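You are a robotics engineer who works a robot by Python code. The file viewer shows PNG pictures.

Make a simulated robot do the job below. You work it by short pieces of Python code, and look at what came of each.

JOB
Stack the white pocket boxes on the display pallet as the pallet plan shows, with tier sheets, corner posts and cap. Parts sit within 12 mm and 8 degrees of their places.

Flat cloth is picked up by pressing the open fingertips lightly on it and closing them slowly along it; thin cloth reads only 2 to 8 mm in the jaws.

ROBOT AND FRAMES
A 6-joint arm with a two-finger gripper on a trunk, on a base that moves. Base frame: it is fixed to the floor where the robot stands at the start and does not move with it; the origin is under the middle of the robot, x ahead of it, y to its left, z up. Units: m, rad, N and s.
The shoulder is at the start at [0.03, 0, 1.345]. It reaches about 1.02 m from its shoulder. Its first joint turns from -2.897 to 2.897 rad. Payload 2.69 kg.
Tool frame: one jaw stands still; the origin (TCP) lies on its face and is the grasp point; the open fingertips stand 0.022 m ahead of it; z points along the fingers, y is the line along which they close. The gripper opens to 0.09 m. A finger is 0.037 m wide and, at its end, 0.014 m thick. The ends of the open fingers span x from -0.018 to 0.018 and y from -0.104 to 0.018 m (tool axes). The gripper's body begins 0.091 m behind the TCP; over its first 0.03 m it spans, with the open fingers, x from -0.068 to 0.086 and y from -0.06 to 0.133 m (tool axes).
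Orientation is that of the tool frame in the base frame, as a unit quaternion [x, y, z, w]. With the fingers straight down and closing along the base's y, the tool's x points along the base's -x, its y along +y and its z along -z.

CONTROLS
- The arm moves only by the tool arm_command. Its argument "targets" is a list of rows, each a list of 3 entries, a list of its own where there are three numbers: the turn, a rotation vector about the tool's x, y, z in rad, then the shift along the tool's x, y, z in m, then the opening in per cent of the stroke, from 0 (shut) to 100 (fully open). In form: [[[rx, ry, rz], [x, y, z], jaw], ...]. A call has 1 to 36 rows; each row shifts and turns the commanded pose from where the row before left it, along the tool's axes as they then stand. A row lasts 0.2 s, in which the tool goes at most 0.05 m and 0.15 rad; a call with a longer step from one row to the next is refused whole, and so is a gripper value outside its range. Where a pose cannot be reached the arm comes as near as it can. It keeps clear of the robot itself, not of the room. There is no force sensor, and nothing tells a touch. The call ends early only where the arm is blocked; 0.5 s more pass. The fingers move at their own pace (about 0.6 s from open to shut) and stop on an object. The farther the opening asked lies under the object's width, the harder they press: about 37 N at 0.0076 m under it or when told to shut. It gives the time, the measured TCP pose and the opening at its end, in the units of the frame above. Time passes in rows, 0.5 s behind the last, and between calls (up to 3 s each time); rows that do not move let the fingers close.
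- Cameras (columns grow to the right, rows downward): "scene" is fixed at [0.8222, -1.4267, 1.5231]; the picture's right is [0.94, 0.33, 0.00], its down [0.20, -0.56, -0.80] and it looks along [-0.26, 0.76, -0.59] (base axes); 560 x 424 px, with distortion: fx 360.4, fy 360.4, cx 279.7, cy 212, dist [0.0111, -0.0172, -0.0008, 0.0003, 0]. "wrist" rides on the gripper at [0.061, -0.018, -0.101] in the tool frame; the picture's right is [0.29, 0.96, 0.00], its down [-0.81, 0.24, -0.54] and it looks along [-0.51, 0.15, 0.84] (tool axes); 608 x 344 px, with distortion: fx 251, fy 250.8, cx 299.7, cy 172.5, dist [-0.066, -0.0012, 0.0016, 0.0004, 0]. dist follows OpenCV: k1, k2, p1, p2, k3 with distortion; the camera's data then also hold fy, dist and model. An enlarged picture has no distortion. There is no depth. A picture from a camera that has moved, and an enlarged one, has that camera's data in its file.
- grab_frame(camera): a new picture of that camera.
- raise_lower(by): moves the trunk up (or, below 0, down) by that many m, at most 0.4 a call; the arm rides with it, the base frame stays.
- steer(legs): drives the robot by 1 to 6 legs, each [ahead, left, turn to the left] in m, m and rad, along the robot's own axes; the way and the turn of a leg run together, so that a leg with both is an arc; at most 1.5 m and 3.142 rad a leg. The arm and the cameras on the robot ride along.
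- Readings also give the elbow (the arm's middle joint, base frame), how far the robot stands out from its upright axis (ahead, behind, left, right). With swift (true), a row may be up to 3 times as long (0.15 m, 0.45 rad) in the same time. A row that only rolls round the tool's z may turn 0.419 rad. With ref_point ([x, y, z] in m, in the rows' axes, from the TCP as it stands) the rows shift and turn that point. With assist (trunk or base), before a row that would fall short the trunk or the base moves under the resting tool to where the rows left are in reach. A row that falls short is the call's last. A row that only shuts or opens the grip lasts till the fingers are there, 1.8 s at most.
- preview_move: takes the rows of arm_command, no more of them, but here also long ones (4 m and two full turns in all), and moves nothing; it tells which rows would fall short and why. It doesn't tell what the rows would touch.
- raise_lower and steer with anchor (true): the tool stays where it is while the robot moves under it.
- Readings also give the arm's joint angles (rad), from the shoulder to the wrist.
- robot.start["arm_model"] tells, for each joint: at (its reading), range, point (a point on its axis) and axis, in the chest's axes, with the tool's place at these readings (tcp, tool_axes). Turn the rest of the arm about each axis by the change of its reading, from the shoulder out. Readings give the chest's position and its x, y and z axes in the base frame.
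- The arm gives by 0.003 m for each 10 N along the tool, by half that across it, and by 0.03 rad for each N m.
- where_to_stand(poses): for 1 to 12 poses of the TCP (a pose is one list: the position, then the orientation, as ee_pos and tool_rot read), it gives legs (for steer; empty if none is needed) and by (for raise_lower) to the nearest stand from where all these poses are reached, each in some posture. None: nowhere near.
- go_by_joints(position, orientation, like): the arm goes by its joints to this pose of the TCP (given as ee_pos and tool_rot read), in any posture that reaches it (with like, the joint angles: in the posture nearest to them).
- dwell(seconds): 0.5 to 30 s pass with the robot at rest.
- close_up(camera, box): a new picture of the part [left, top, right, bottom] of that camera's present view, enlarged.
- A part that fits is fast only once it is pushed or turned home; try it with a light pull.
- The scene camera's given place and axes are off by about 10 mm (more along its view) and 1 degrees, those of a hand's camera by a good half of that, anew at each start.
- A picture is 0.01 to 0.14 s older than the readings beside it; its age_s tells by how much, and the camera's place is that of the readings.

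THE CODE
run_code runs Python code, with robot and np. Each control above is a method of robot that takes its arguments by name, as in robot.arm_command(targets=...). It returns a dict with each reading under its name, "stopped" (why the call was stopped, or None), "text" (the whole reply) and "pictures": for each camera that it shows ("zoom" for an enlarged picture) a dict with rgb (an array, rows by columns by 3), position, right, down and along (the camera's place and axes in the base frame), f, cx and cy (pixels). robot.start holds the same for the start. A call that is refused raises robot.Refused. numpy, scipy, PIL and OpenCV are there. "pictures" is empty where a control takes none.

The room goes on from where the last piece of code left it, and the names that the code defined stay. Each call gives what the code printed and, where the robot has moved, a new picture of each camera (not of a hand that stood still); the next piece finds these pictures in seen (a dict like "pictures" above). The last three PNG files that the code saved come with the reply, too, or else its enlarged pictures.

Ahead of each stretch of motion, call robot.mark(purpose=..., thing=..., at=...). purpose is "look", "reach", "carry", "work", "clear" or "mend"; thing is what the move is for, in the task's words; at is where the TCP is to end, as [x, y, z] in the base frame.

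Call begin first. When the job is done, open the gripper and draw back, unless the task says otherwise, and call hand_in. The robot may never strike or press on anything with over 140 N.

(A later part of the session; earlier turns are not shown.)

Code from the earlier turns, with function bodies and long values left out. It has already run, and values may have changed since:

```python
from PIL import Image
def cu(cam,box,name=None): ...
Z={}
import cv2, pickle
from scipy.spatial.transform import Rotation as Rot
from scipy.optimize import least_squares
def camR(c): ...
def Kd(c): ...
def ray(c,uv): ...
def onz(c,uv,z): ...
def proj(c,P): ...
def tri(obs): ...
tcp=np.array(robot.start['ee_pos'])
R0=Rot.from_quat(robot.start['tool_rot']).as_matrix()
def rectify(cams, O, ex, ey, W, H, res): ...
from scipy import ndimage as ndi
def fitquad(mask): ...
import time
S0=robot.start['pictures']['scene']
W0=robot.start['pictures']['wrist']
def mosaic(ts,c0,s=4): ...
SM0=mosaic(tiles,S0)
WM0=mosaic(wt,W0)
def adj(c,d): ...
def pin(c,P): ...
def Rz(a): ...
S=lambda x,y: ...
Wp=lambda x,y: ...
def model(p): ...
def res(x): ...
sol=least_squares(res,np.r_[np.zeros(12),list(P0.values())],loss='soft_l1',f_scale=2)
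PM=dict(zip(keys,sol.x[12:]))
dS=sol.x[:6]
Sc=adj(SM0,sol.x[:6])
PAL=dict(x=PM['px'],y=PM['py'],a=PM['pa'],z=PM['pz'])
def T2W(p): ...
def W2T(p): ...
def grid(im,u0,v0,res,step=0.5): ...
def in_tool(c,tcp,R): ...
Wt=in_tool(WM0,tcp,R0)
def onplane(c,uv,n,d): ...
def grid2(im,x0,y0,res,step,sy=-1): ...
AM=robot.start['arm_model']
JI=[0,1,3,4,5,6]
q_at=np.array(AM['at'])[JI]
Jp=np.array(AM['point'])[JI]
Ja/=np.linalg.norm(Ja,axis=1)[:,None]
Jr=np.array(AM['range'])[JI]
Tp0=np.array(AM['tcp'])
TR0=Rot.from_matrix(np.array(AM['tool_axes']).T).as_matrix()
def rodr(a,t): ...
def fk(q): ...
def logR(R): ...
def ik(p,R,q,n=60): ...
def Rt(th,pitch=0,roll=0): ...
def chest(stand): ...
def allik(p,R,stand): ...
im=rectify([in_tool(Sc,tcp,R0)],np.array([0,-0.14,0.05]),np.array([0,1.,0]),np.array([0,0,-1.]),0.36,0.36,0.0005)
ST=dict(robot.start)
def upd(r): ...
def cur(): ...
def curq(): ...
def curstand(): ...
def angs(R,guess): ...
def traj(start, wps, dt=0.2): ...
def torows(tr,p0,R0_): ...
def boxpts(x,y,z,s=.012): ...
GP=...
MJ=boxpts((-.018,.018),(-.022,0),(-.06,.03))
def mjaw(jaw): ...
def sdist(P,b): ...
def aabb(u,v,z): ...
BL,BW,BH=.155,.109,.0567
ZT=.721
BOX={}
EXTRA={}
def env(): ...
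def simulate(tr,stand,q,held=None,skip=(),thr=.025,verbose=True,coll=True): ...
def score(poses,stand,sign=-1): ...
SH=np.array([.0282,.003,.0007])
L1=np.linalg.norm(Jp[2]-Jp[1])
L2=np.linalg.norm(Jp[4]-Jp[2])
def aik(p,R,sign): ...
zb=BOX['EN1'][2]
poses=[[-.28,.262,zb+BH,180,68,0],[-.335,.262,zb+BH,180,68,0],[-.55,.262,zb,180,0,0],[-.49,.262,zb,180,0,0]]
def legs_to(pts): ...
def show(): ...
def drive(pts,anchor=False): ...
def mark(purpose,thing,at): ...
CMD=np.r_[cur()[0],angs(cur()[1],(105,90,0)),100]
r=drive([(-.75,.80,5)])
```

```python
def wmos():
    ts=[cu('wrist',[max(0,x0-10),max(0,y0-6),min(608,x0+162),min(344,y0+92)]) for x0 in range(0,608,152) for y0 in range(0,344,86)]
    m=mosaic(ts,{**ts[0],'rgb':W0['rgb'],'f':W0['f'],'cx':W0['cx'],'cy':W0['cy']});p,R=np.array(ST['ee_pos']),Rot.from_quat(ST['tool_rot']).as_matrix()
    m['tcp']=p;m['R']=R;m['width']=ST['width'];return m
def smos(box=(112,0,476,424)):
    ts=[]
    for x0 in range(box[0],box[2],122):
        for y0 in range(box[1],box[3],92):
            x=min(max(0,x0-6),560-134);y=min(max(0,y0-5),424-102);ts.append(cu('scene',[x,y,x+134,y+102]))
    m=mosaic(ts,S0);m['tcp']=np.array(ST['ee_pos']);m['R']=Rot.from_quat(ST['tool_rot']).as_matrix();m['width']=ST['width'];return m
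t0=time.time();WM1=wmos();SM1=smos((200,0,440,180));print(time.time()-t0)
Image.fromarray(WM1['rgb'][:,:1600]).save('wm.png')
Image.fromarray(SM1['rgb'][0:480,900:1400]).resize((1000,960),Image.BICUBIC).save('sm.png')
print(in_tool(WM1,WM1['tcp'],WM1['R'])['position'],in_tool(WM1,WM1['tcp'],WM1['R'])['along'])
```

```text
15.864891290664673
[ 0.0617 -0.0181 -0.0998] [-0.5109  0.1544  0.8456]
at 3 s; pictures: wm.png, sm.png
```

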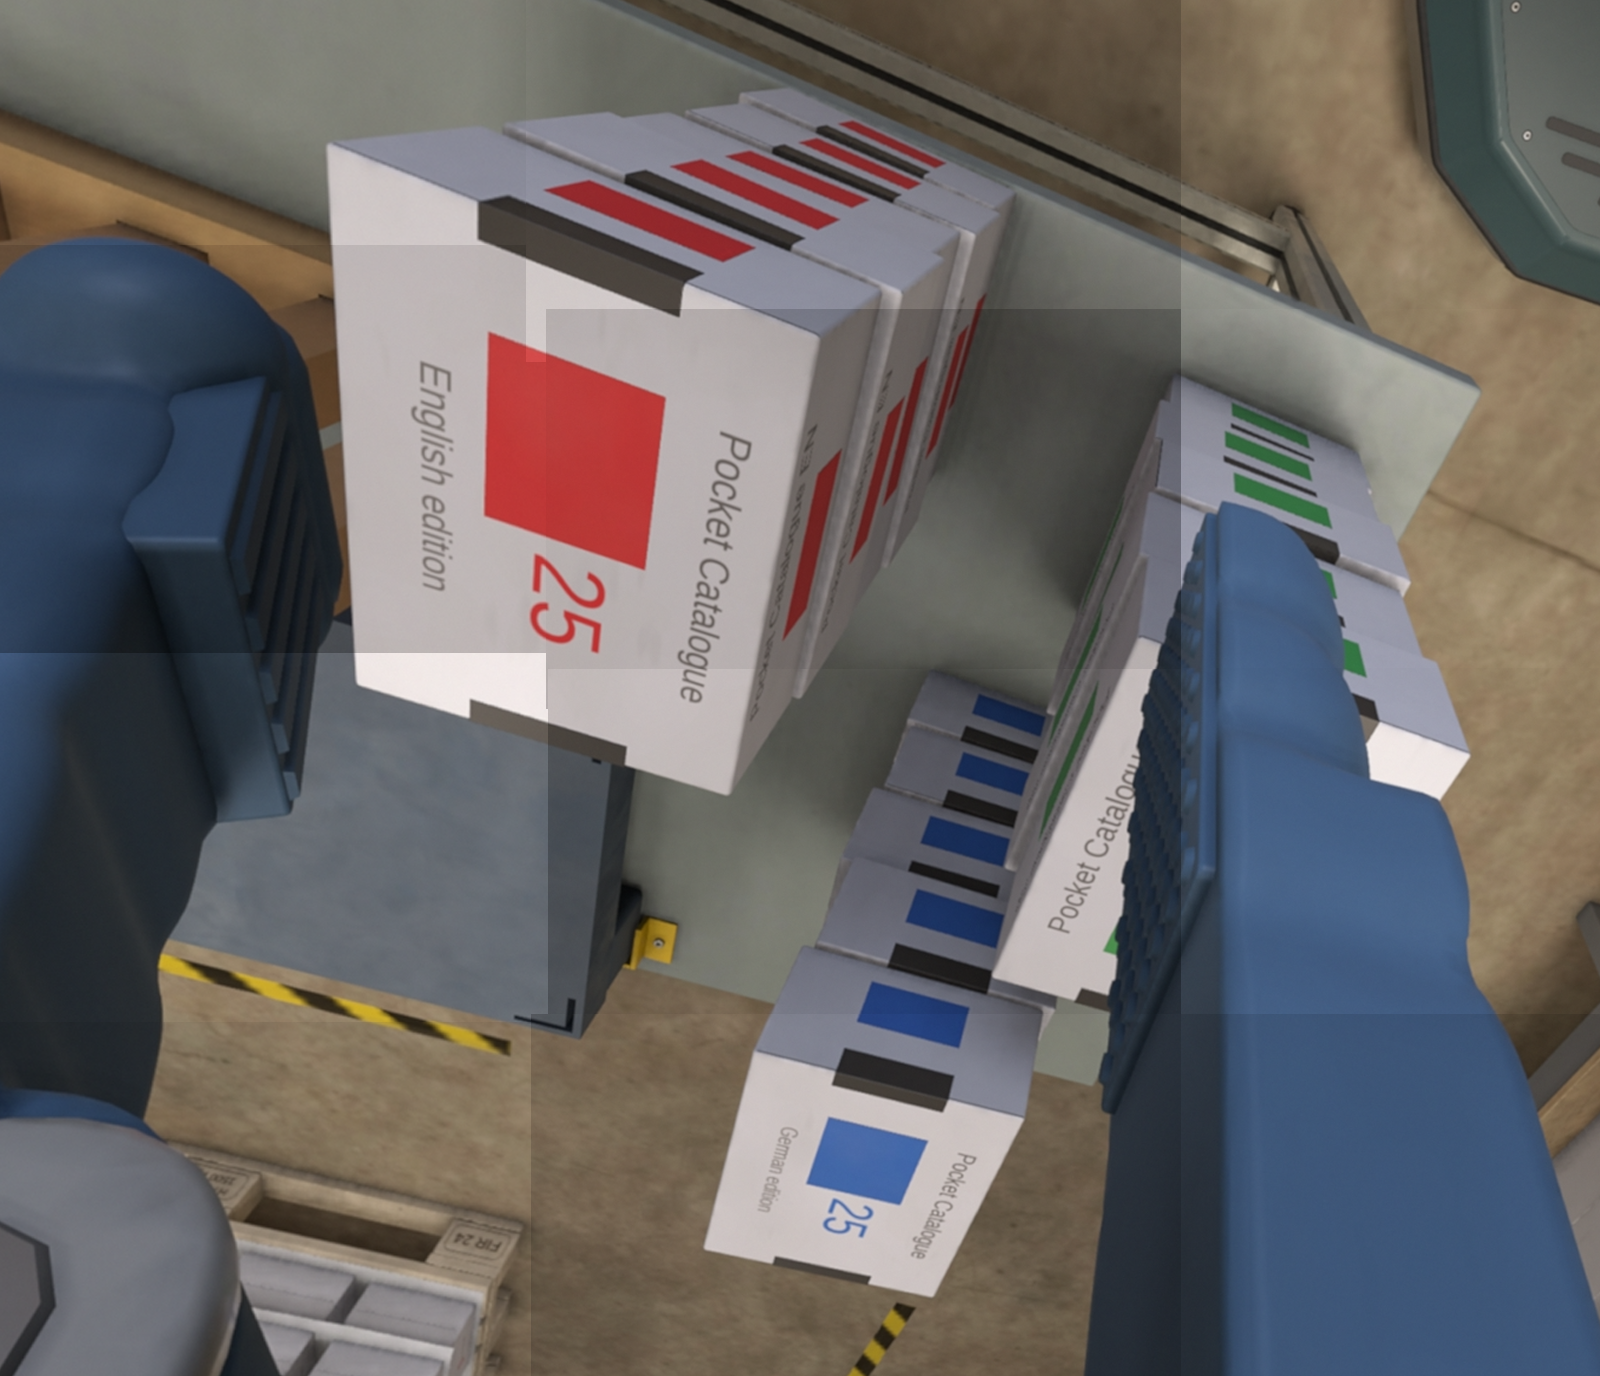

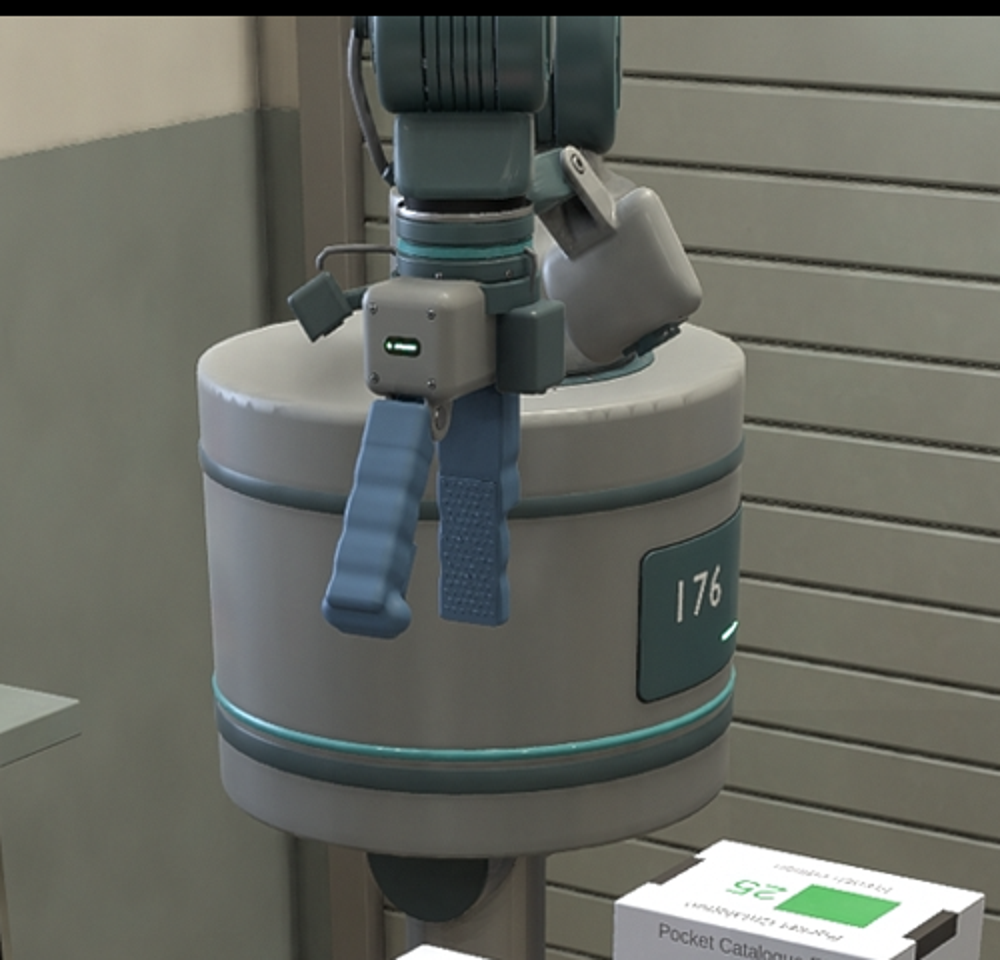

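```python
def adjw(c,d,n=np.zeros(6)):
    R=camR(c);return adj(c,np.r_[R@d[:3]+n[:3],R@d[3:]+n[3:]])
WV={'w':WM0,'w1':WM1}
P1=dict(PM);P1.update(tipx=0,tipy=0,tipz=.022);keys=list(P1)
def model2(p):
    O=model(p)[:-1]
    T=lambda u,v,z:np.array([p['px'],p['py'],0])+Rz(p['pa'])@np.array([u,v,z])
    def rc(u,v,a,L,W,z,su,sv):
        d=Rz(a)@np.array([su*L/2,sv*W/2,0]);return T(u+d[0],v+d[1],z)
    bx=lambda n,su,sv:rc(p[n+'u'],p[n+'v'],p[n+'a'],p['L'],p['W'],p['zt']+5*p['H'],su,sv)
    bb=lambda n,su,sv:rc(p[n+'bu'],p[n+'bv'],0,p['L'],p['W'],p['zt'],su,sv)
    for P,uv in [(bx('EN',-1,-1),(328,145)),(bx('EN',-1,1),(820,336)),(bx('EN',1,1),(731,795)),(bx('EN',1,-1),(357,685)),(bx('DE',-1,-1),(755,1049)),(bx('DE',-1,1),(1025,1117)),(bx('DE',1,1),(934,1297)),(bx('DE',1,-1),(704,1248)),
       (bx('FR',-1,-1),(1141,637)),(bx('FR',-1,1),(1470,754)),(bx('FR',1,-1),(992,975)),(T(p['tu0'],p['tv1'],p['zt']),(1480,391)),(T(.15,.2,p['pz']),(581,1037)),(bb('FR',-1,-1),(1173,377)),(bb('DE',-1,-1),(929,671)),(bb('EN',-1,-1),(790,87)),(bb('EN',-1,1),(1016,193))]:
        O.append((P,('w1',np.array(uv,float))))
    tip=np.array([p['tipx'],p['tipy'],p['tipz']])
    O.append((tcp+R0@tip,S(459,127)));O.append((SM1['tcp']+SM1['R']@tip,('s',np.array([1137,312.]))))
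    return O
MODEL=model2
def res2(x):
    nv=len(WV);p=dict(zip(keys,x[12+6*nv:]));N=x[12:12+6*nv].reshape(nv,6)
    C={k:adjw(c,x[6:12],N[i]) for i,(k,c) in enumerate(WV.items())};C['s']=adj(SM0,x[:6])
    r=[(pin(C[k],P)[0]-uv)/2 for P,(k,uv) in MODEL(p)]
    pr=[x[:3]/.01,x[3:6]/.017,x[6:9]/.005,x[9:12]/.009,(N/[.0007,.0007,.0007,.002,.002,.002]).ravel(),(x[12+6*nv:]-np.array([P1[k] for k in keys]))/.3,np.array([p[n+a]-p[n+'b'+a] for n in('EN','FR','DE') for a in 'uv'])/.004,np.array([p['tipx'],p['tipy'],p['tipz']-.022])/.002]
    return np.concatenate(r+pr)
def runba():
    global sol,PM,dS,dW,Sc,ZT,BL,BW,BH
    nv=len(WV);sol=least_squares(res2,np.r_[dS,np.zeros(6+6*nv),[P1[k] for k in keys]],loss='soft_l1',f_scale=2)
    PM=dict(zip(keys,sol.x[12+6*nv:]));dS=sol.x[:6];dW=sol.x[6:12];Sc=adj(SM0,dS)
    sd=np.sqrt(np.diag(np.linalg.inv(sol.jac.T@sol.jac)))
    print('dS',dS,'dW',dW,'sd',sd[:12]);print(sol.x[12:12+6*nv].reshape(nv,6));print(' '.join('%s %.4f(%.1f)'%(k,v,s*1000) for (k,v),s in zip(PM.items(),sd[12+6*nv:])))
    O=MODEL(PM);n=len(O);rr=sol.fun[:2*n].reshape(-1,2)*2;print(np.sqrt((rr**2).mean()),[(i,O[i][1],r.round(0)) for i,r in enumerate(rr) if np.abs(r).max()>5])
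    PAL.update(x=PM['px'],y=PM['py'],a=PM['pa'],z=PM['pz']);ZT=PM['zt']
runba()
```

```text
dS [-0.0042  0.0028  0.008   0.0116  0.0167  0.0101] dW [-0.0004 -0.002  -0.0023 -0.0063 -0.0051 -0.0115] sd [0.0053 0.0039 0.004  0.0022 0.0026 0.0032 0.0042 0.0026 0.0023 0.002  0.0025 0.0031]
[[-0.0001 -0.0001 -0.0004  0.0003 -0.     -0.0015]
 [ 0.0001  0.      0.0004 -0.0007 -0.0003  0.0019]]
px 0.7018(2.9) py -0.5495(3.5) pz 0.8045(2.8) pa -0.2557(3.2) zt 0.7219(2.9) L 0.1547(0.5) W 0.1098(0.4) H 0.0567(0.2) ENu -0.3824(1.4) ENv 0.2606(1.2) ENa 0.0072(3.1) FRu -0.3346(1.5) FRv 0.4726(1.5) FRa -0.0015(4.3) DEu -0.1019(1.3) DEv 0.3997(1.3) DEa 0.0074(5.3) ENbu -0.3857(1.4) ENbv 0.2626(1.4) FRbu -0.3323(1.6) FRbv 0.4741(1.8) DEbu -0.1025(1.4) DEbv 0.3996(1.6) qu -0.2959(1.3) qv -0.1101(0.9) qd 0.0853(0.4) qz 0.9311(2.6) ql 0.0341(0.4) qa 0.0009(4.3) ru0 -0.3140(1.3) ru1 -0.2487(1.6) rv0 -0.1607(1.0) rv1 0.1638(2.5) rz 0.7562(3.0) su -0.0513(1.1) sv -0.4061(1.1) sa -0.0013(2.8) sL 0.3706(1.5) sW 0.2703(1.3) sz 0.7806(2.9) s2u -0.0164(1.3) s2v -0.4405(1.3) s2a 0.0013(4.5) cu0 -0.2491(1.4) cv0 -0.5898(1.9) cv1 -0.2918(1.2) tu0 -0.4663(1.5) tu1 0.1906(1.8) tv1 0.5716(2.1) ta -0.0000(300.0) bu -0.2624(1.5) bv -0.2017(1.2) wu -0.1321(1.4) wv -0.2165(1.2) e1 -0.1907(1.4) e2 0.3000(300.0) e3 -0.4742(1.7) tipx -0.0005(1.9) tipy 0.0002(2.0) tipz 0.0224(1.9)
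1.6783503122194117 [(77, ('s', array([1771.,  787.])), array([15.,  4.]))]
at 3 s; pictures: none, as the robot has not moved
```

```python
BL,BW,BH=.155,.110,.0567
for nme in('EN','FR','DE'):
    for k in range(1,6):
        f=(k-1)/4;BOX[nme+str(k)]=[PM[nme+'u']*(1-f)+PM[nme+'bu']*f,PM[nme+'v']*(1-f)+PM[nme+'bv']*f,ZT+(5-k)*BH,0.]
def plan(wps,held=None,skip=(),thr=.02,start=None,q=None,stand=None):
    if start is None:
        p,R=cur();start=np.r_[p,angs(R,CMD[3:6]),CMD[6]]
        if abs(start[4])>85:  # near vertical: keep the roll
            a=least_squares(lambda a:logR(Rt(a[0],a[1],CMD[5]).T@R),CMD[3:5]).x;start[3:6]=[a[0],a[1],CMD[5]]
    tr=traj(start,wps);o=simulate(tr,stand or curstand(),curq() if q is None else q,held,skip,thr);return tr
def run(tr,preview=True):
    global CMD
    n=len(tr);parts=[tr] if n<=36 else np.array_split(tr,int(np.ceil(n/36)))
    for t in parts:
        rows=torows(t,*cur())
        r=upd(robot.arm_command(targets=rows));CMD=np.array(t[-1])
        if r['stopped']:print(r['text']);break
    p,R=cur();show();print('  err mm',((p-CMD[:3])*1000).round(1),'deg',np.degrees(logR(R@Rt(*CMD[3:6]).T)).round(2));return r
CMD[3:6]=[95.3,90,0]
b=BOX['EN1'];top=b[2]+BH;uf=b[0]+BL/2
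tr=plan([([uf+.028,b[1],top+.07,180,90,0,100],1,.4),([uf+.028,b[1],top+.0,180,90,0,100],.6,.3)])
print(robot.preview_move(targets=torows(tr,*cur()))['text'])
```

```text
15 rows err 0.0000 q_end [  56.   69.   62.    0.   50. -141.] margins [ 99.  49.  29. 164.  62.  31.] min|j6| 34 maxstep 0.13
   near: fixed-EN1 14mm@13
every row is in reach
at 3 s; pictures: scene, wrist
```

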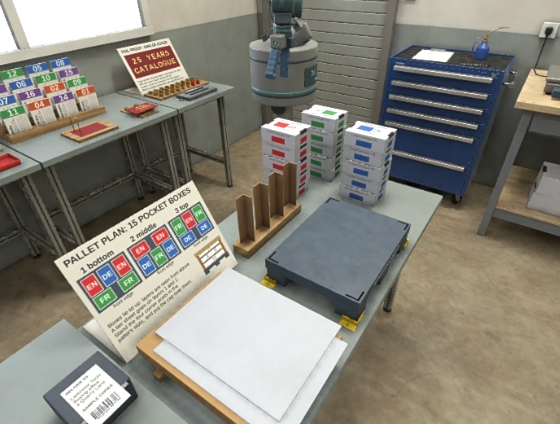

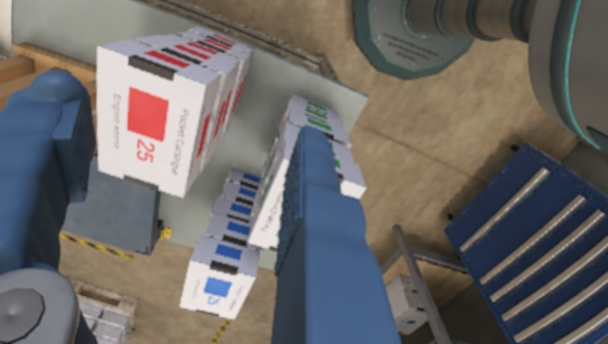

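```python
tr=plan([([uf+.028,b[1],top+.075,180,90,0,100],1,.4),([uf+.028,b[1],top+.035,180,90,0,100],.6,.3)])
mark('reach','top EN pocket box',tr[-1]);r=run(tr);print(r['text'])
```

```text
14 rows err 0.0000 q_end [  56.   65.   63.    0.   52. -141.] margins [ 99.  53.  29. 164.  62.  31.] min|j6| 34 maxstep 0.12
   near: fixed-EN1 19mm@13
t 7.1 tcp [-0.2791  0.2618  1.0416] ang [175.94  90.25  -4.17] w 0.0901 q [  56.   63.   66.   -0.   50. -140.] stand [-0.749  0.794  5.485  1.345]
  err mm [-2.1  1.2  1.2] deg [0.05 0.25 0.11]
time: 7.1
ee_pos: [0.498, -0.2256, 1.0416]
tool_rot: [-0.612, 0.791, 0.002, -0.001]
width: 0.0901
joint angles: [0.976, 1.108, 0.0, 1.15, -0.003, 0.881, -2.452]
elbow: [0.3665, 0.0648, 1.4889]
joints allow a turn about the tool's z of: [5.411, -0.524]
trunk travel left (down, up): [-0.413, 0.127]
robot x, y, heading: [0.1751, 0.4144, -0.16]
stands out: [0.531, 0.27, 0.27, 0.668]
chest position: [0.1777, 0.4086, 1.3446]
chest axes: [[0.9867, -0.1623, -0.0025], [0.1624, 0.9867, 0.0031], [0.002, -0.0035, 1.0]]
at 7 s; pictures: scene, wrist
```

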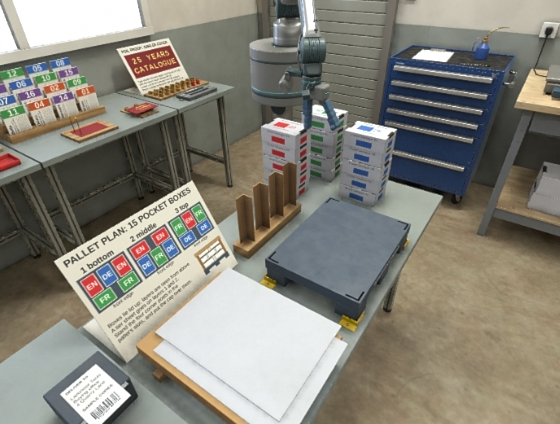

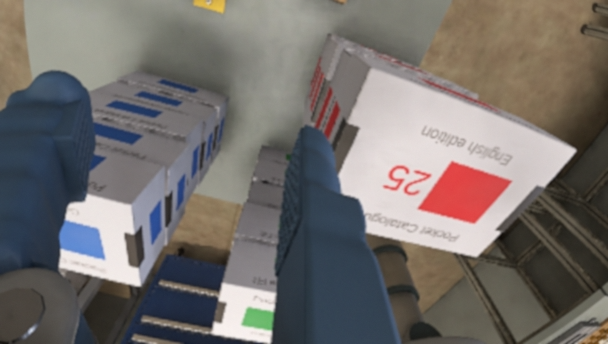

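```python
WM2=wmos();z=cu('scene',[265,20,365,150]);G2=dict(z,tcp=WM2['tcp'],R=WM2['R'])
z1=cu('scene',[270,70,363,140]);z0=cu('scene',[270,15,363,85])
im=rectify([in_tool(adj(c,dS),WM2['tcp'],WM2['R']) for c in (z,z1,z0)],np.array([0,-0.14,0.05]),np.array([0,1.,0]),np.array([0,0,-1.]),0.36,0.36,0.0004)
Image.fromarray(grid2(im,-0.14,0.05,0.0004,0.04)).save('jaw.png')
Image.fromarray(WM2['rgb']).resize((1824,1032)).save('wm.png')
```

```text
at 7 s; pictures: jaw.png, wm.png
```

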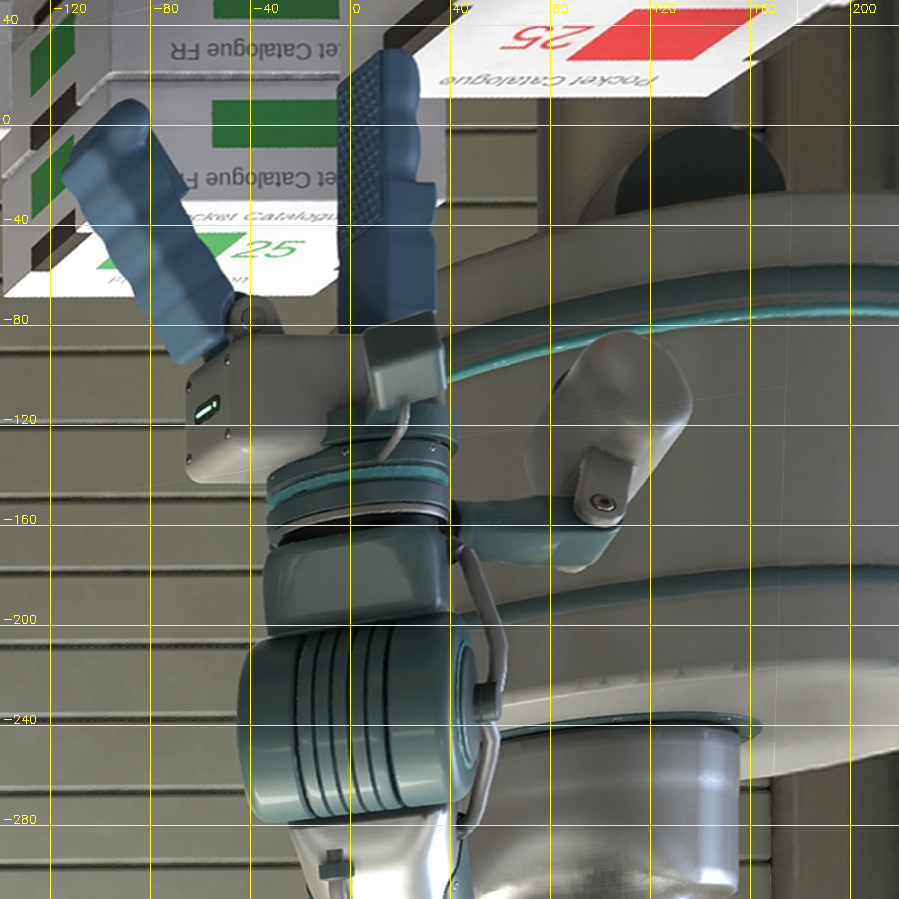

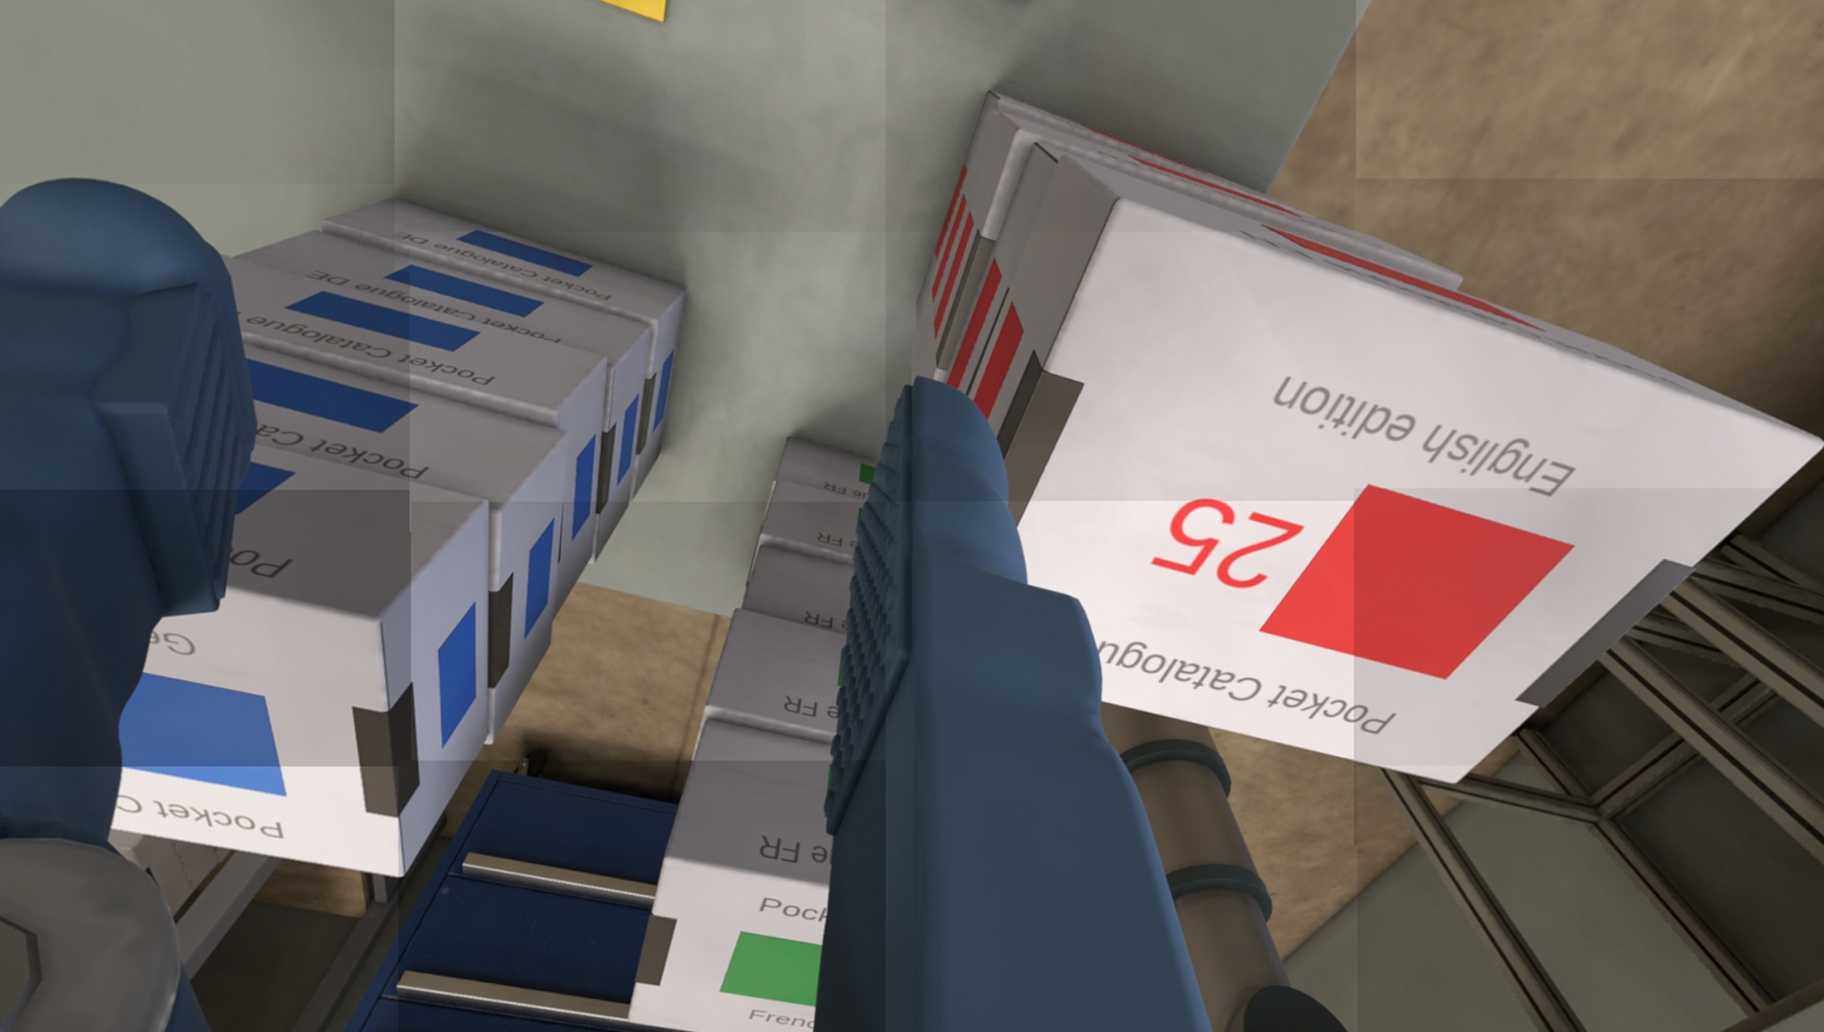

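```python
GP['block']=np.vstack([boxpts((-.04,.04),(.075,.135),(-.15,-.091),.02),boxpts((-.03,.03),(.04,.11),(-.18,-.145),.02)])
tipuv=pin(Sc,G2['tcp']+G2['R']@np.array([0,.005,.0225]))[0]
WV['w2']=WM2
def helpers(p):
    T=lambda u,v,z:np.array([p['px'],p['py'],0])+Rz(p['pa'])@np.array([u,v,z])
    def rc(u,v,a,L,W,z,su,sv):
        d=Rz(a)@np.array([su*L/2,sv*W/2,0]);return T(u+d[0],v+d[1],z)
    bx=lambda n,su,sv:rc(p[n+'u'],p[n+'v'],p[n+'a'],p['L'],p['W'],p['zt']+5*p['H'],su,sv)
    bb=lambda n,su,sv:rc(p[n+'bu'],p[n+'bv'],0,p['L'],p['W'],p['zt'],su,sv)
    return T,bx,bb
def model3(p):
    O=model2(p);T,bx,bb=helpers(p)
    for P,uv in [(bx('EN',1,-1),(1117,198)),(bx('EN',-1,-1),(1824,441)),(bx('EN',-1,1),(1459,782)),(bx('DE',-1,-1),(379,617)),(bx('DE',-1,1),(402,877)),(bb('DE',1,-1),(395,198)),(bb('DE',-1,-1),(686,288)),(bb('FR',1,-1),(789,437)),(bx('FR',1,-1),(663,857)),(bb('EN',1,-1),(991,91))]:
        O.append((P,('w2',np.array(uv)*4/3)))
    O.append((G2['tcp']+G2['R']@np.array([p['tipx'],p['tipy'],p['tipz']]),('s',tipuv)))
    return O
MODEL=model3;P1=dict(PM);runba()
```

```text
dS [-0.0022  0.0059  0.0074  0.0113  0.0182  0.0095] dW [ 0.0037  0.      0.     -0.0047 -0.0073 -0.0128] sd [0.0046 0.0029 0.0037 0.0021 0.0024 0.003  0.0011 0.0014 0.0019 0.0016 0.0023 0.0028]
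[[-0.0002 -0.0003 -0.      0.0022 -0.0006 -0.0031]
 [ 0.0002  0.0001  0.0004 -0.0004 -0.0005  0.001 ]
 [-0.0002  0.     -0.0004 -0.0013 -0.0021  0.0019]]
px 0.7033(1.7) py -0.5465(1.7) pz 0.8038(2.4) pa -0.2579(3.0) zt 0.7210(2.4) L 0.1546(0.5) W 0.1097(0.4) H 0.0567(0.2) ENu -0.3827(1.3) ENv 0.2607(1.1) ENa 0.0097(2.5) FRu -0.3350(1.4) FRv 0.4727(1.4) FRa 0.0027(4.0) DEu -0.1024(1.2) DEv 0.3999(1.2) DEa 0.0088(4.0) ENbu -0.3858(1.4) ENbv 0.2609(1.3) FRbu -0.3334(1.4) FRbv 0.4729(1.6) DEbu -0.1043(1.2) DEbv 0.3995(1.3) qu -0.2960(1.2) qv -0.1101(0.9) qd 0.0853(0.4) qz 0.9304(2.2) ql 0.0341(0.4) qa 0.0023(4.3) ru0 -0.3140(1.3) ru1 -0.2491(1.6) rv0 -0.1609(1.0) rv1 0.1635(2.5) rz 0.7556(2.6) su -0.0509(1.1) sv -0.4061(1.0) sa -0.0005(2.8) sL 0.3710(1.5) sW 0.2703(1.2) sz 0.7800(2.4) s2u -0.0160(1.3) s2v -0.4407(1.2) s2a 0.0022(4.5) cu0 -0.2489(1.4) cv0 -0.5901(1.8) cv1 -0.2920(1.1) tu0 -0.4667(1.5) tu1 0.1911(1.8) tv1 0.5708(1.9) ta 0.0000(300.0) bu -0.2623(1.5) bv -0.2019(1.2) wu -0.1320(1.4) wv -0.2166(1.2) e1 -0.1910(1.3) e2 0.3000(300.0) e3 -0.4740(1.7) tipx -0.0022(1.5) tipy 0.0023(1.4) tipz 0.0223(1.9)
1.8046599544046877 [(15, ('w', array([1980.    , 1094.6667])), array([-6.,  1.])), (30, ('w', array([1490.6667,  470.6667])), array([-5., -2.])), (77, ('s', array([1771.,  787.])), array([16.,  4.]))]
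at 7 s; pictures: none, as the robot has not moved
```

```python
for nme in('EN','FR','DE'):
    for k in range(1,6):
        f=(k-1)/4;BOX[nme+str(k)]=[PM[nme+'u']*(1-f)+PM[nme+'bu']*f,PM[nme+'v']*(1-f)+PM[nme+'bv']*f,ZT+(5-k)*BH,0.]
b=BOX['EN1'];top=b[2]+BH;uf=b[0]+BL/2
ue=uf-.044+.0135
tr=plan([([uf+.026,b[1],top-.002,180,90,0,100],.5,.2),([ue,b[1],top-.001,180,90,0,100],.25,.2),([ue,b[1],top-.001,180,90,0,100],1,.1,.3),([ue+.006,b[1],top+.045,180,90,0,100],.6,.2)],skip=['EN1'])
mark('work','top EN pocket box: slide it to overhang its stack',[ue,b[1],top]);r=run(tr)
z=cu('scene',[240,90,333,200])
```

```text
12 rows err 0.0000 q_end [  59.   59.   75.   -0.   46. -144.] margins [104.  50.  63. 164.  65.  28.] min|j6| 42 maxstep 0.04
t 9.9 tcp [-0.3293  0.2597  1.0496] ang [189.15  89.75   9.49] w 0.0901 q [  59.   58.   76.    0.   45. -144.] stand [-0.752  0.789  5.608  1.344]
  err mm [ 0.5 -1.   0.1] deg [ 0.11 -0.23 -0.34]
at 10 s; pictures: scene, wrist, 117_zoom.png
```

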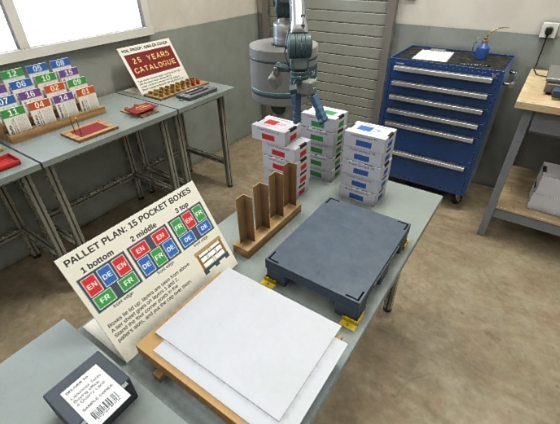

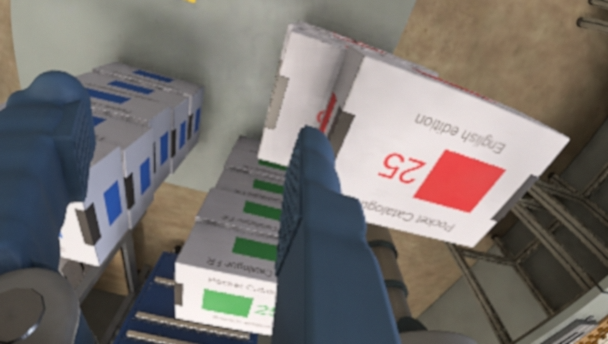

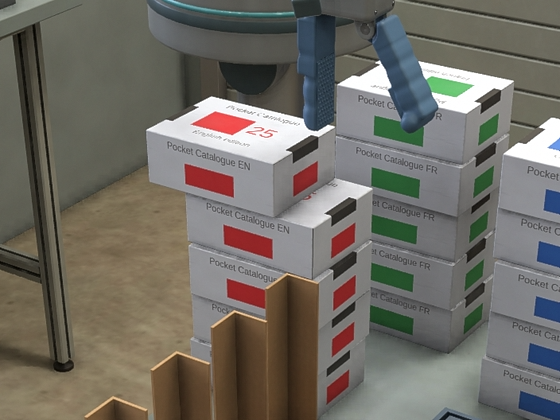

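```python
def tcam(c,kind):  # calibrated camera in the table frame
    c=adj(c,dS) if kind=='s' else adjw(c,dW)
    c['position']=W2T(c['position'])
    for k in('right','down','along'):c[k]=Rz(PAL['a']).T@c[k]
    return c
def face(c,b,O,ex,ey,W,H,res=.0004):
    R=Rz(b[3]);return rectify([c],np.array(b[:3])+R@np.array(O),R@np.array(ex,float),R@np.array(ey,float),W,H,res)
def blobs(im,O2,res=.0004):
    f=im.astype(float);ch=(f.max(2)-f.min(2))/(f.max(2)+10)
    for nm,m in(('col',ch>.35),('dark',(f.max(2)<95)&(ch<.3))):
        l,n=ndi.label(ndi.binary_opening(m,iterations=2))
        for i,s in enumerate(ndi.find_objects(l)):
            mm=l==i+1
            if mm.sum()>1500:
                ys,xs=np.nonzero(mm);w=np.sqrt(12*xs.var());h=np.sqrt(12*ys.var())
                print('  ',nm,'centre',((np.array([xs.mean(),ys.mean()])*res+O2)*1000).round(1),'size',round(w*res*1000,1),round(h*res*1000,1))
e1=[PM['ENu'],PM['ENv'],ZT+4*BH,PM['ENa']];d1=[PM['DEu'],PM['DEv'],ZT+4*BH,PM['DEa']]
ims=[]
for c,b,O,ex,ey,W,H,O2 in[(tcam(WM1,'w'),e1,(-.09,.07,BH),(1,0,0),(0,-1,0),.18,.14,(-.09,-.07)),(tcam(SM0,'s'),d1,(-.09,-.055,.07),(1,0,0),(0,0,-1),.18,.085,(-.09,-.07)),(tcam(SM0,'s'),e1,(-.09,-.055,.07),(1,0,0),(0,0,-1),.18,.085,(-.09,-.07)),(tcam(WM1,'w'),d1,(-.0775,.09,.07),(0,-1,0),(0,0,-1),.18,.085,(-.09,-.07)),(tcam(SM0,'s'),e1,(.0775,-.09,.07),(0,1,0),(0,0,-1),.18,.085,(-.09,-.07))]:
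    im=face(c,b,O,ex,ey,W,H);print('face');blobs(im,O2);ims.append(im)
Image.fromarray(np.vstack(ims)).save('faces.png')
```

```text
face
   col centre [-22.2  -0.2] size 51.9 42.2
   col centre [-37.1  62. ] size 45.5 13.2
   dark centre [ 52.4 -66. ] size 33.9 9.5
   dark centre [ 80.4 -14.2] size 19.4 32.4
   dark centre [-76.   -0.3] size 12.3 45.7
   dark centre [28.1 64.3] size 92.1 11.6
face
   col centre [ -1.5 -20.9] size 59.1 21.5
face
   col centre [ -1.4 -21.6] size 59.0 21.6
   dark centre [-80.2 -60.1] size 22.6 24.4
face
   col centre [  0.8 -20.6] size 43.5 21.6
   dark centre [  0.9 -53.1] size 45.5 17.1
   dark centre [-11.4   5. ] size 68.8 19.0
face
   col centre [ 72.7 -58.8] size 34.6 21.8
   col centre [ -1.3 -22.2] size 44.4 21.7
   col centre [72.6 -4.7] size 33.7 25.4
   dark centre [ -1.4 -52.6] size 46.6 12.2
   dark centre [-1.5  3.3] size 48.0 11.1
at 10 s; pictures: faces.png
```

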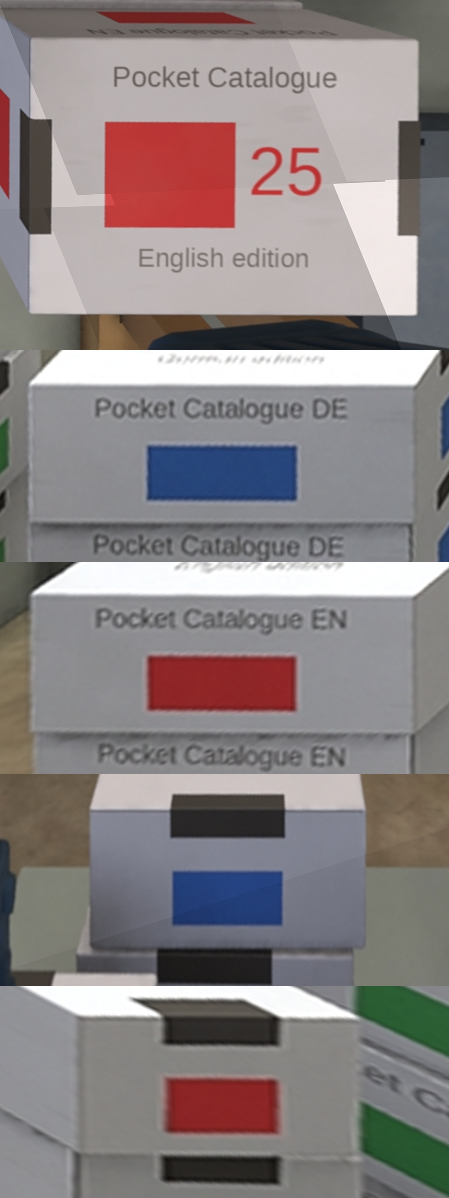

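```python
LG=dict(tx=-.022,tw=.052,th=.0422,sw=.059,sh=.0216,sz=.021,ew=.044,L=.155,W=.110,H=BH)
def labpts(g,flip,n=7):
    # returns points, outward edge normals, face normals (box frame, origin bottom centre)
    Q=[((g['tx']*flip,0,g['H']),(1,0,0),(0,1,0),g['tw'],g['th'],(0,0,1))]
    for s in(1,-1):
        Q.append(((0,s*g['W']/2,g['sz']),(1,0,0),(0,0,1),g['sw'],g['sh'],(0,s,0)));Q.append(((s*g['L']/2,0,g['sz']),(0,1,0),(0,0,1),g['ew'],g['sh'],(s,0,0)))
    P=[];N=[];F=[];t=np.linspace(-.38,.38,n)[:,None]
    for c,a,b_,w,h,f in Q:
        c,a,b_=map(np.array,(c,a,b_))
        for s in(1,-1):
            P+=[c+s*a*w/2+t*h*b_,c+s*b_*h/2+t*w*a];N+=[np.tile(s*a,(n,1)),np.tile(s*b_,(n,1))];F+=[np.tile(f,(2*n,1))]
    return np.vstack(P),np.vstack(N).astype(float),np.vstack(F).astype(float)
def chrom(px,col):
    r,g_,b_=px[...,0],px[...,1],px[...,2]
    return {'EN':r-(g_+b_)/2,'FR':g_-(r+b_)/2,'DE':b_-(r+g_)/2}[col]
def occluded(o,P,boxes):
    occ=np.zeros(len(P),bool)
    for b in boxes:
        R=Rz(b[2]);oo=(o-b[0])@R;d=(P-o)@R;d=np.where(np.abs(d)<1e-9,1e-9,d);t1=(-b[1]-oo)/d;t2=(b[1]-oo)/d
        tn=np.minimum(t1,t2).max(1);tf=np.maximum(t1,t2).min(1);occ|=(tn<tf)&(tn<.995)&(tf>0)
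    return occ
def samp(img,uv): return cv2.remap(img,uv[...,0].astype(np.float32),uv[...,1].astype(np.float32),cv2.INTER_LINEAR).astype(float)
def findedges(c,name,R,t,flip,rng,others=None):
    P,N,F=labpts(LG,flip);Pw=P@R.T+t;o=c['position'];v=o-Pw;dist=np.linalg.norm(v,axis=1);v/=dist[:,None]
    ok=((F@R.T*v).sum(1)>.2)&(((Pw-o)@c['along'])>.02)
    if others is None:others=[b for k,b in env().items() if k[:2] in('EN','FR','DE','sh') and k!=name]
    ok&=~occluded(o,Pw,others);idx=np.nonzero(ok)[0]
    if len(idx)==0:return idx,np.zeros((0,2)),np.zeros((0,2))
    uv=pin(c,Pw[idx]);Tn=np.cross(F,N)@R.T;tv=pin(c,Pw[idx]+1e-3*Tn[idx])-uv;nv=np.c_[-tv[:,1],tv[:,0]];nv/=np.linalg.norm(nv,axis=1)[:,None]
    nn=pin(c,Pw[idx]+1e-3*(N@R.T)[idx])-uv;nv*=np.sign((nn*nv).sum(1))[:,None]
    out=[];Hh,Ww=c['rgb'].shape[:2]
    for j in range(len(idx)):
        m=max(5,rng*c['f']/dist[idx[j]]);s=np.arange(-m-4,m+4.01,.5);pts=uv[j]+s[:,None]*nv[j]
        if pts.min()<2 or pts[:,0].max()>Ww-3 or pts[:,1].max()>Hh-3:continue
        tt=np.array([-nv[j,1],nv[j,0]]);px=samp(c['rgb'],np.stack([pts-tt,pts,pts+tt])).mean(0);ch=chrom(px,name[:2]);lum=px.mean(1)
        k=7;ins,outs=ch[:-2*k],ch[2*k:];li,lo=lum[:-2*k],lum[2*k:];sat=(px.max(1)-px.min(1))[2*k:]
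        good=(ins/(li+5)>.3)&(ins>18)&(sat/(lo+5)<.25)&(lo>li*1.08)&(lo>55)&(ins-outs>15)
        if not good.any():continue
        gr=-np.gradient(ndi.gaussian_filter1d(ch,1.5))[k:-k]*good*np.exp(-.5*(s[k:-k]/m)**2);i=int(gr.argmax())+k
        seg=ch[i-k:i+k+1];fr=np.clip((seg-seg[-1])/(seg[0]-seg[-1]),0,1);e=s[i-k]+.5*(fr.sum()-.5)
        out.append((idx[j],uv[j]+e*nv[j],nv[j]))
    if not out:return np.zeros(0,int),np.zeros((0,2)),np.zeros((0,2))
    return np.array([o_[0] for o_ in out]),np.array([o_[1] for o_ in out]),np.array([o_[2] for o_ in out])
FLIP={k:1 for k in BOX};FLIP['FR1']=-1
VW=dict(WV);VW['s']=SM0
def collect(rng):
    EO=[]
    for vk,c in VW.items():
        ct=tcam(c,vk[0])
        for nme,b in BOX.items():
            i,uv,nv=findedges(ct,nme,Rz(b[3]),np.array(b[:3]),FLIP[nme],rng)
            if len(i)>=5:EO.append((vk,nme,i,uv,nv))
    return EO
BN=list(BOX);LK=['tx','tw','th','sw','sh','sz','ew']
def res4(x):
    nv=len(WV);n0=12+6*nv+len(keys);p=dict(zip(keys,x[12+6*nv:n0]));N=x[12:12+6*nv].reshape(nv,6)
    C={k:adjw(c,x[6:12],N[i]) for i,(k,c) in enumerate(WV.items())};C['s']=adj(SM0,x[:6])
    bp=x[n0:n0+45].reshape(15,3);g=dict(zip(LK,x[n0+45:]),L=p['L'],W=p['W'],H=p['H']);LP={f:labpts(g,f)[0] for f in(1,-1)};r=[res2(x[:n0])]
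    Rp=Rz(p['pa']);tp=np.array([p['px'],p['py'],0])
    for vk,nme,i,uv,nv_ in EO:
        j=BN.index(nme);Pw=(LP[FLIP[nme]][i]@Rz(bp[j,2]).T+[bp[j,0],bp[j,1],p['zt']+(5-int(nme[2]))*p['H']])@Rp.T+tp
        r.append(((pin(C[vk],Pw)-uv)*nv_).sum(1)/2)
    for n in('EN','FR','DE'):
        r.append((bp[BN.index(n+'1')]-[p[n+'u'],p[n+'v'],p[n+'a']])/[1e-4,1e-4,1e-3]);r.append((bp[BN.index(n+'5'),:2]-[p[n+'bu'],p[n+'bv']])/1e-3)
    r.append(((bp-bp0)/[.005,.005,.03]).ravel());return np.concatenate(r)
bp0=np.array([[BOX[k][0],BOX[k][1],0] for k in BN]);x=np.r_[sol.x,bp0.ravel(),[LG[k] for k in LK]]
for rng in(.006,.003):
    EO=collect(rng);t0=time.time();s4=least_squares(res4,x,loss='soft_l1',f_scale=1,max_nfev=12,x_scale=.001);x=s4.x
    nv=len(WV);n0=12+6*nv+len(keys);PM=dict(zip(keys,x[12+6*nv:n0]));dS=x[:6];dW=x[6:12];PAL.update(x=PM['px'],y=PM['py'],a=PM['pa'],z=PM['pz']);ZT=PM['zt'];BH=PM['H']
    LG.update(dict(zip(LK,x[n0+45:]),L=PM['L'],W=PM['W'],H=PM['H']))
    for j,k in enumerate(BN):bp=x[n0:n0+45].reshape(15,3);BOX[k]=[bp[j,0],bp[j,1],ZT+(5-int(k[2]))*BH,bp[j,2]]
    print(time.time()-t0,sum(len(e[2]) for e in EO),np.median(np.abs(s4.fun[len(sol.fun):]))*2)
print(dS,dW,PAL,ZT,{k:round(v,4) for k,v in LG.items()});print(x[12:12+6*nv].reshape(nv,6))
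for k in BN:print(k,np.round(BOX[k],4),[(e[0],len(e[2])) for e in EO if e[1]==k])
```

```text
21.244733095169067 1770 0.342543334476882
18.909508228302002 1776 0.19328933830167278
[0.0032 0.0061 0.0077 0.011  0.0201 0.0129] [ 0.0046 -0.0009  0.0004 -0.007  -0.0068 -0.0107] {'x': np.float64(0.7036138776376197), 'y': np.float64(-0.5456116554401962), 'a': np.float64(-0.257350386367774), 'z': np.float64(0.8028653826080472)} 0.7198801349593061 {'tx': np.float64(-0.0219), 'tw': np.float64(0.0519), 'th': np.float64(0.0419), 'sw': np.float64(0.0596), 'sh': np.float64(0.0217), 'sz': np.float64(0.0211), 'ew': np.float64(0.044), 'L': np.float64(0.156), 'W': np.float64(0.1106), 'H': np.float64(0.057)}
[[-0.0002 -0.0001 -0.0002  0.0009 -0.0002 -0.0011]
 [ 0.0002  0.      0.0011 -0.0003  0.0011  0.    ]
 [-0.0002  0.     -0.0005  0.0009 -0.0011  0.0013]]
EN1 [-0.3841  0.2609  0.948   0.0032] [('w', 75), ('w1', 61), ('w2', 43), ('s', 84)]
EN2 [-0.3862  0.2644  0.891  -0.0118] [('w', 20), ('w1', 27), ('s', 56)]
EN3 [-0.3823  0.2604  0.834   0.0153] [('w', 28), ('w1', 28), ('s', 48)]
EN4 [-0.3842  0.2646  0.7769 -0.0005] [('w', 28), ('s', 28)]
EN5 [-0.3864  0.2608  0.7199 -0.0116] [('w', 28), ('s', 28)]
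FR1 [-0.3356  0.472   0.948  -0.0003] [('w', 80), ('w1', 9), ('w2', 19), ('s', 83)]
FR2 [-0.3337  0.4685  0.891  -0.0121] [('w', 23), ('w1', 7), ('w2', 5), ('s', 49)]
FR3 [-0.3379  0.4724  0.834   0.0159] [('w1', 26), ('s', 47)]
FR4 [-0.336   0.4686  0.7769  0.003 ] [('w1', 26), ('s', 48)]
FR5 [-0.3341  0.4726  0.7199 -0.0107] [('w1', 26), ('w2', 9), ('s', 47)]
DE1 [-0.103   0.3993  0.948   0.0097] [('w1', 56), ('w2', 53), ('s', 82)]
DE2 [-0.1051  0.4027  0.891  -0.0102] [('w1', 28), ('w2', 47), ('s', 54)]
DE3 [-0.1012  0.3988  0.834   0.0169] [('w1', 28), ('w2', 56), ('s', 54)]
DE4 [-0.1033  0.4029  0.7769  0.0037] [('w1', 21), ('w2', 49), ('s', 53)]
DE5 [-0.1053  0.399   0.7199 -0.0094] [('w1', 28), ('w2', 28), ('s', 53)]
at 10 s; pictures: none, as the robot has not moved
```

```python
BL,BW=LG['L'],LG['W']
def corners(R,t): return np.array([[a*BL/2,b*BW/2,c*BH] for a in(-1,1) for b in(-1,1) for c in(0,1)])@R.T+t
def look(kind,P,pad=8,minw=None):
    # enlarged picture round table-frame points P
    if kind=='s':c=tcam(S0,'s');W,H=560,424;mw=minw or 93
    else:
        p,R=cur();c=dict(W0);Rw=Rot.from_quat(ST['tool_rot']).as_matrix();c['position']=np.array(ST['ee_pos'])+Rw@np.array([.061,-.018,-.1005])
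        for k in('right','down','along'):c[k]=Rw@Wt[k]
        c=tcam(c,'w');W,H=608,344;mw=minw or 101
    P=np.atleast_2d(P);P=P[(P-c['position'])@c['along']>.02]
    if len(P)==0:return None
    uv=pin(c,P);lo=np.clip(uv.min(0)-pad,0,[W,H]);hi=np.clip(uv.max(0)+pad,0,[W,H])
    if (hi-lo).min()<6:return None
    w=min(W,max(hi[0]-lo[0],(hi[1]-lo[1])*W/H,mw));h=w*H/W;m=(lo+hi)/2;x0=np.clip(m[0]-w/2,0,W-w);y0=np.clip(m[1]-h/2,0,H-h)
    return tcam(cu('scene' if kind=='s' else 'wrist',[int(x0),int(y0),int(x0+w),int(y0+h)]),kind)
def fitbox(name,R=None,t=None,kinds='sw',full=False,cams=None,rngs=(.012,.005,.0025),draw=None,quiet=False,sz=.003):
    if R is None:R,t=Rz(BOX[name][3]),np.array(BOX[name][:3])
    t0=np.array(t);R0_=R
    if cams is None:cams=[c for c in(look(k,corners(R,t)) for k in kinds) if c is not None]
    LP=labpts(LG,FLIP[name])[0];x=np.zeros(6)
    sig=np.array([.02,.02,sz,.05,.05,.15]) if full else np.array([.02,.02,1e-5,1e-4,1e-4,.15])
    pose=lambda x:(Rot.from_rotvec(x[3:]).as_matrix()@R0_,t0+x[:3])
    for rng in rngs:
        E=[findedges(c,name,*pose(x),FLIP[name],rng) for c in cams]
        def f(x):
            R,t=pose(x);return np.concatenate([((pin(c,LP[i]@R.T+t)-uv)*nv).sum(1)/(.0005*c['f']/np.linalg.norm(t-c['position'])) for c,(i,uv,nv) in zip(cams,E) if len(i)]+[x/sig])
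        s=least_squares(f,x,loss='cauchy' if rng<.01 else 'soft_l1',f_scale=1.,x_scale=sig);x=s.x
    R,t=pose(x);yaw=np.arctan2(R[1,0],R[0,0]);r=s.fun[:-6]
    if not quiet:print(name,'at',t,'yaw %.2f'%np.degrees(yaw),'tilt',np.degrees([R[2,0],R[2,1]]).round(2),'d',(x[:3]*1000).round(1),'n',[len(e[0]) for e in E],'res mm %.2f'%(np.median(np.abs(r))*.5 if len(r) else -1))
    if draw:
        ims=[]
        for c,(i,uv,nv) in zip(cams,E):
            im=c['rgb'].copy();q=pin(c,corners(R,t))
            for a,b_ in[(0,1),(2,3),(4,5),(6,7),(0,2),(1,3),(4,6),(5,7),(0,4),(1,5),(2,6),(3,7)]:cv2.line(im,tuple(np.clip(q[a],-5e3,5e3).astype(int)),tuple(np.clip(q[b_],-5e3,5e3).astype(int)),(255,200,0),1)
            for p in uv:cv2.circle(im,tuple(p.round().astype(int)),1,(0,255,255),-1)
            ims.append(cv2.copyMakeBorder(im,0,424-im.shape[0],0,0,0))
        Image.fromarray(np.hstack(ims)).save(draw)
    return R,t,yaw
def measure(name,guess=None,**k):
    if guess is not None:BOX[name]=list(guess)
    R,t,yaw=fitbox(name,**k);BOX[name]=[t[0],t[1],BOX[name][2],yaw];return BOX[name]
BOX['EN1'][0]-=.044
fitbox('EN1',kinds='s');fitbox('EN1',kinds='w');measure('EN1',draw='fit.png');measure('EN2',kinds='s')
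```

```text
EN1 at [-0.4294  0.2609  0.948 ] yaw -0.47 tilt [-0.  0.] d [-1.2 -0.1  0. ] n [84] res mm 0.15
EN1 at [-0.4298  0.2614  0.948 ] yaw -0.24 tilt [ 0. -0.] d [-1.7  0.5 -0. ] n [31] res mm 0.11
EN1 at [-0.4296  0.2613  0.948 ] yaw -0.44 tilt [-0.  0.] d [-1.5  0.3 -0. ] n [84, 31] res mm 0.17
EN2 at [-0.3861  0.2644  0.891 ] yaw -0.70 tilt [ 0. -0.] d [0.1 0.  0. ] n [56] res mm 0.07
at 10 s; pictures: fit.png
```

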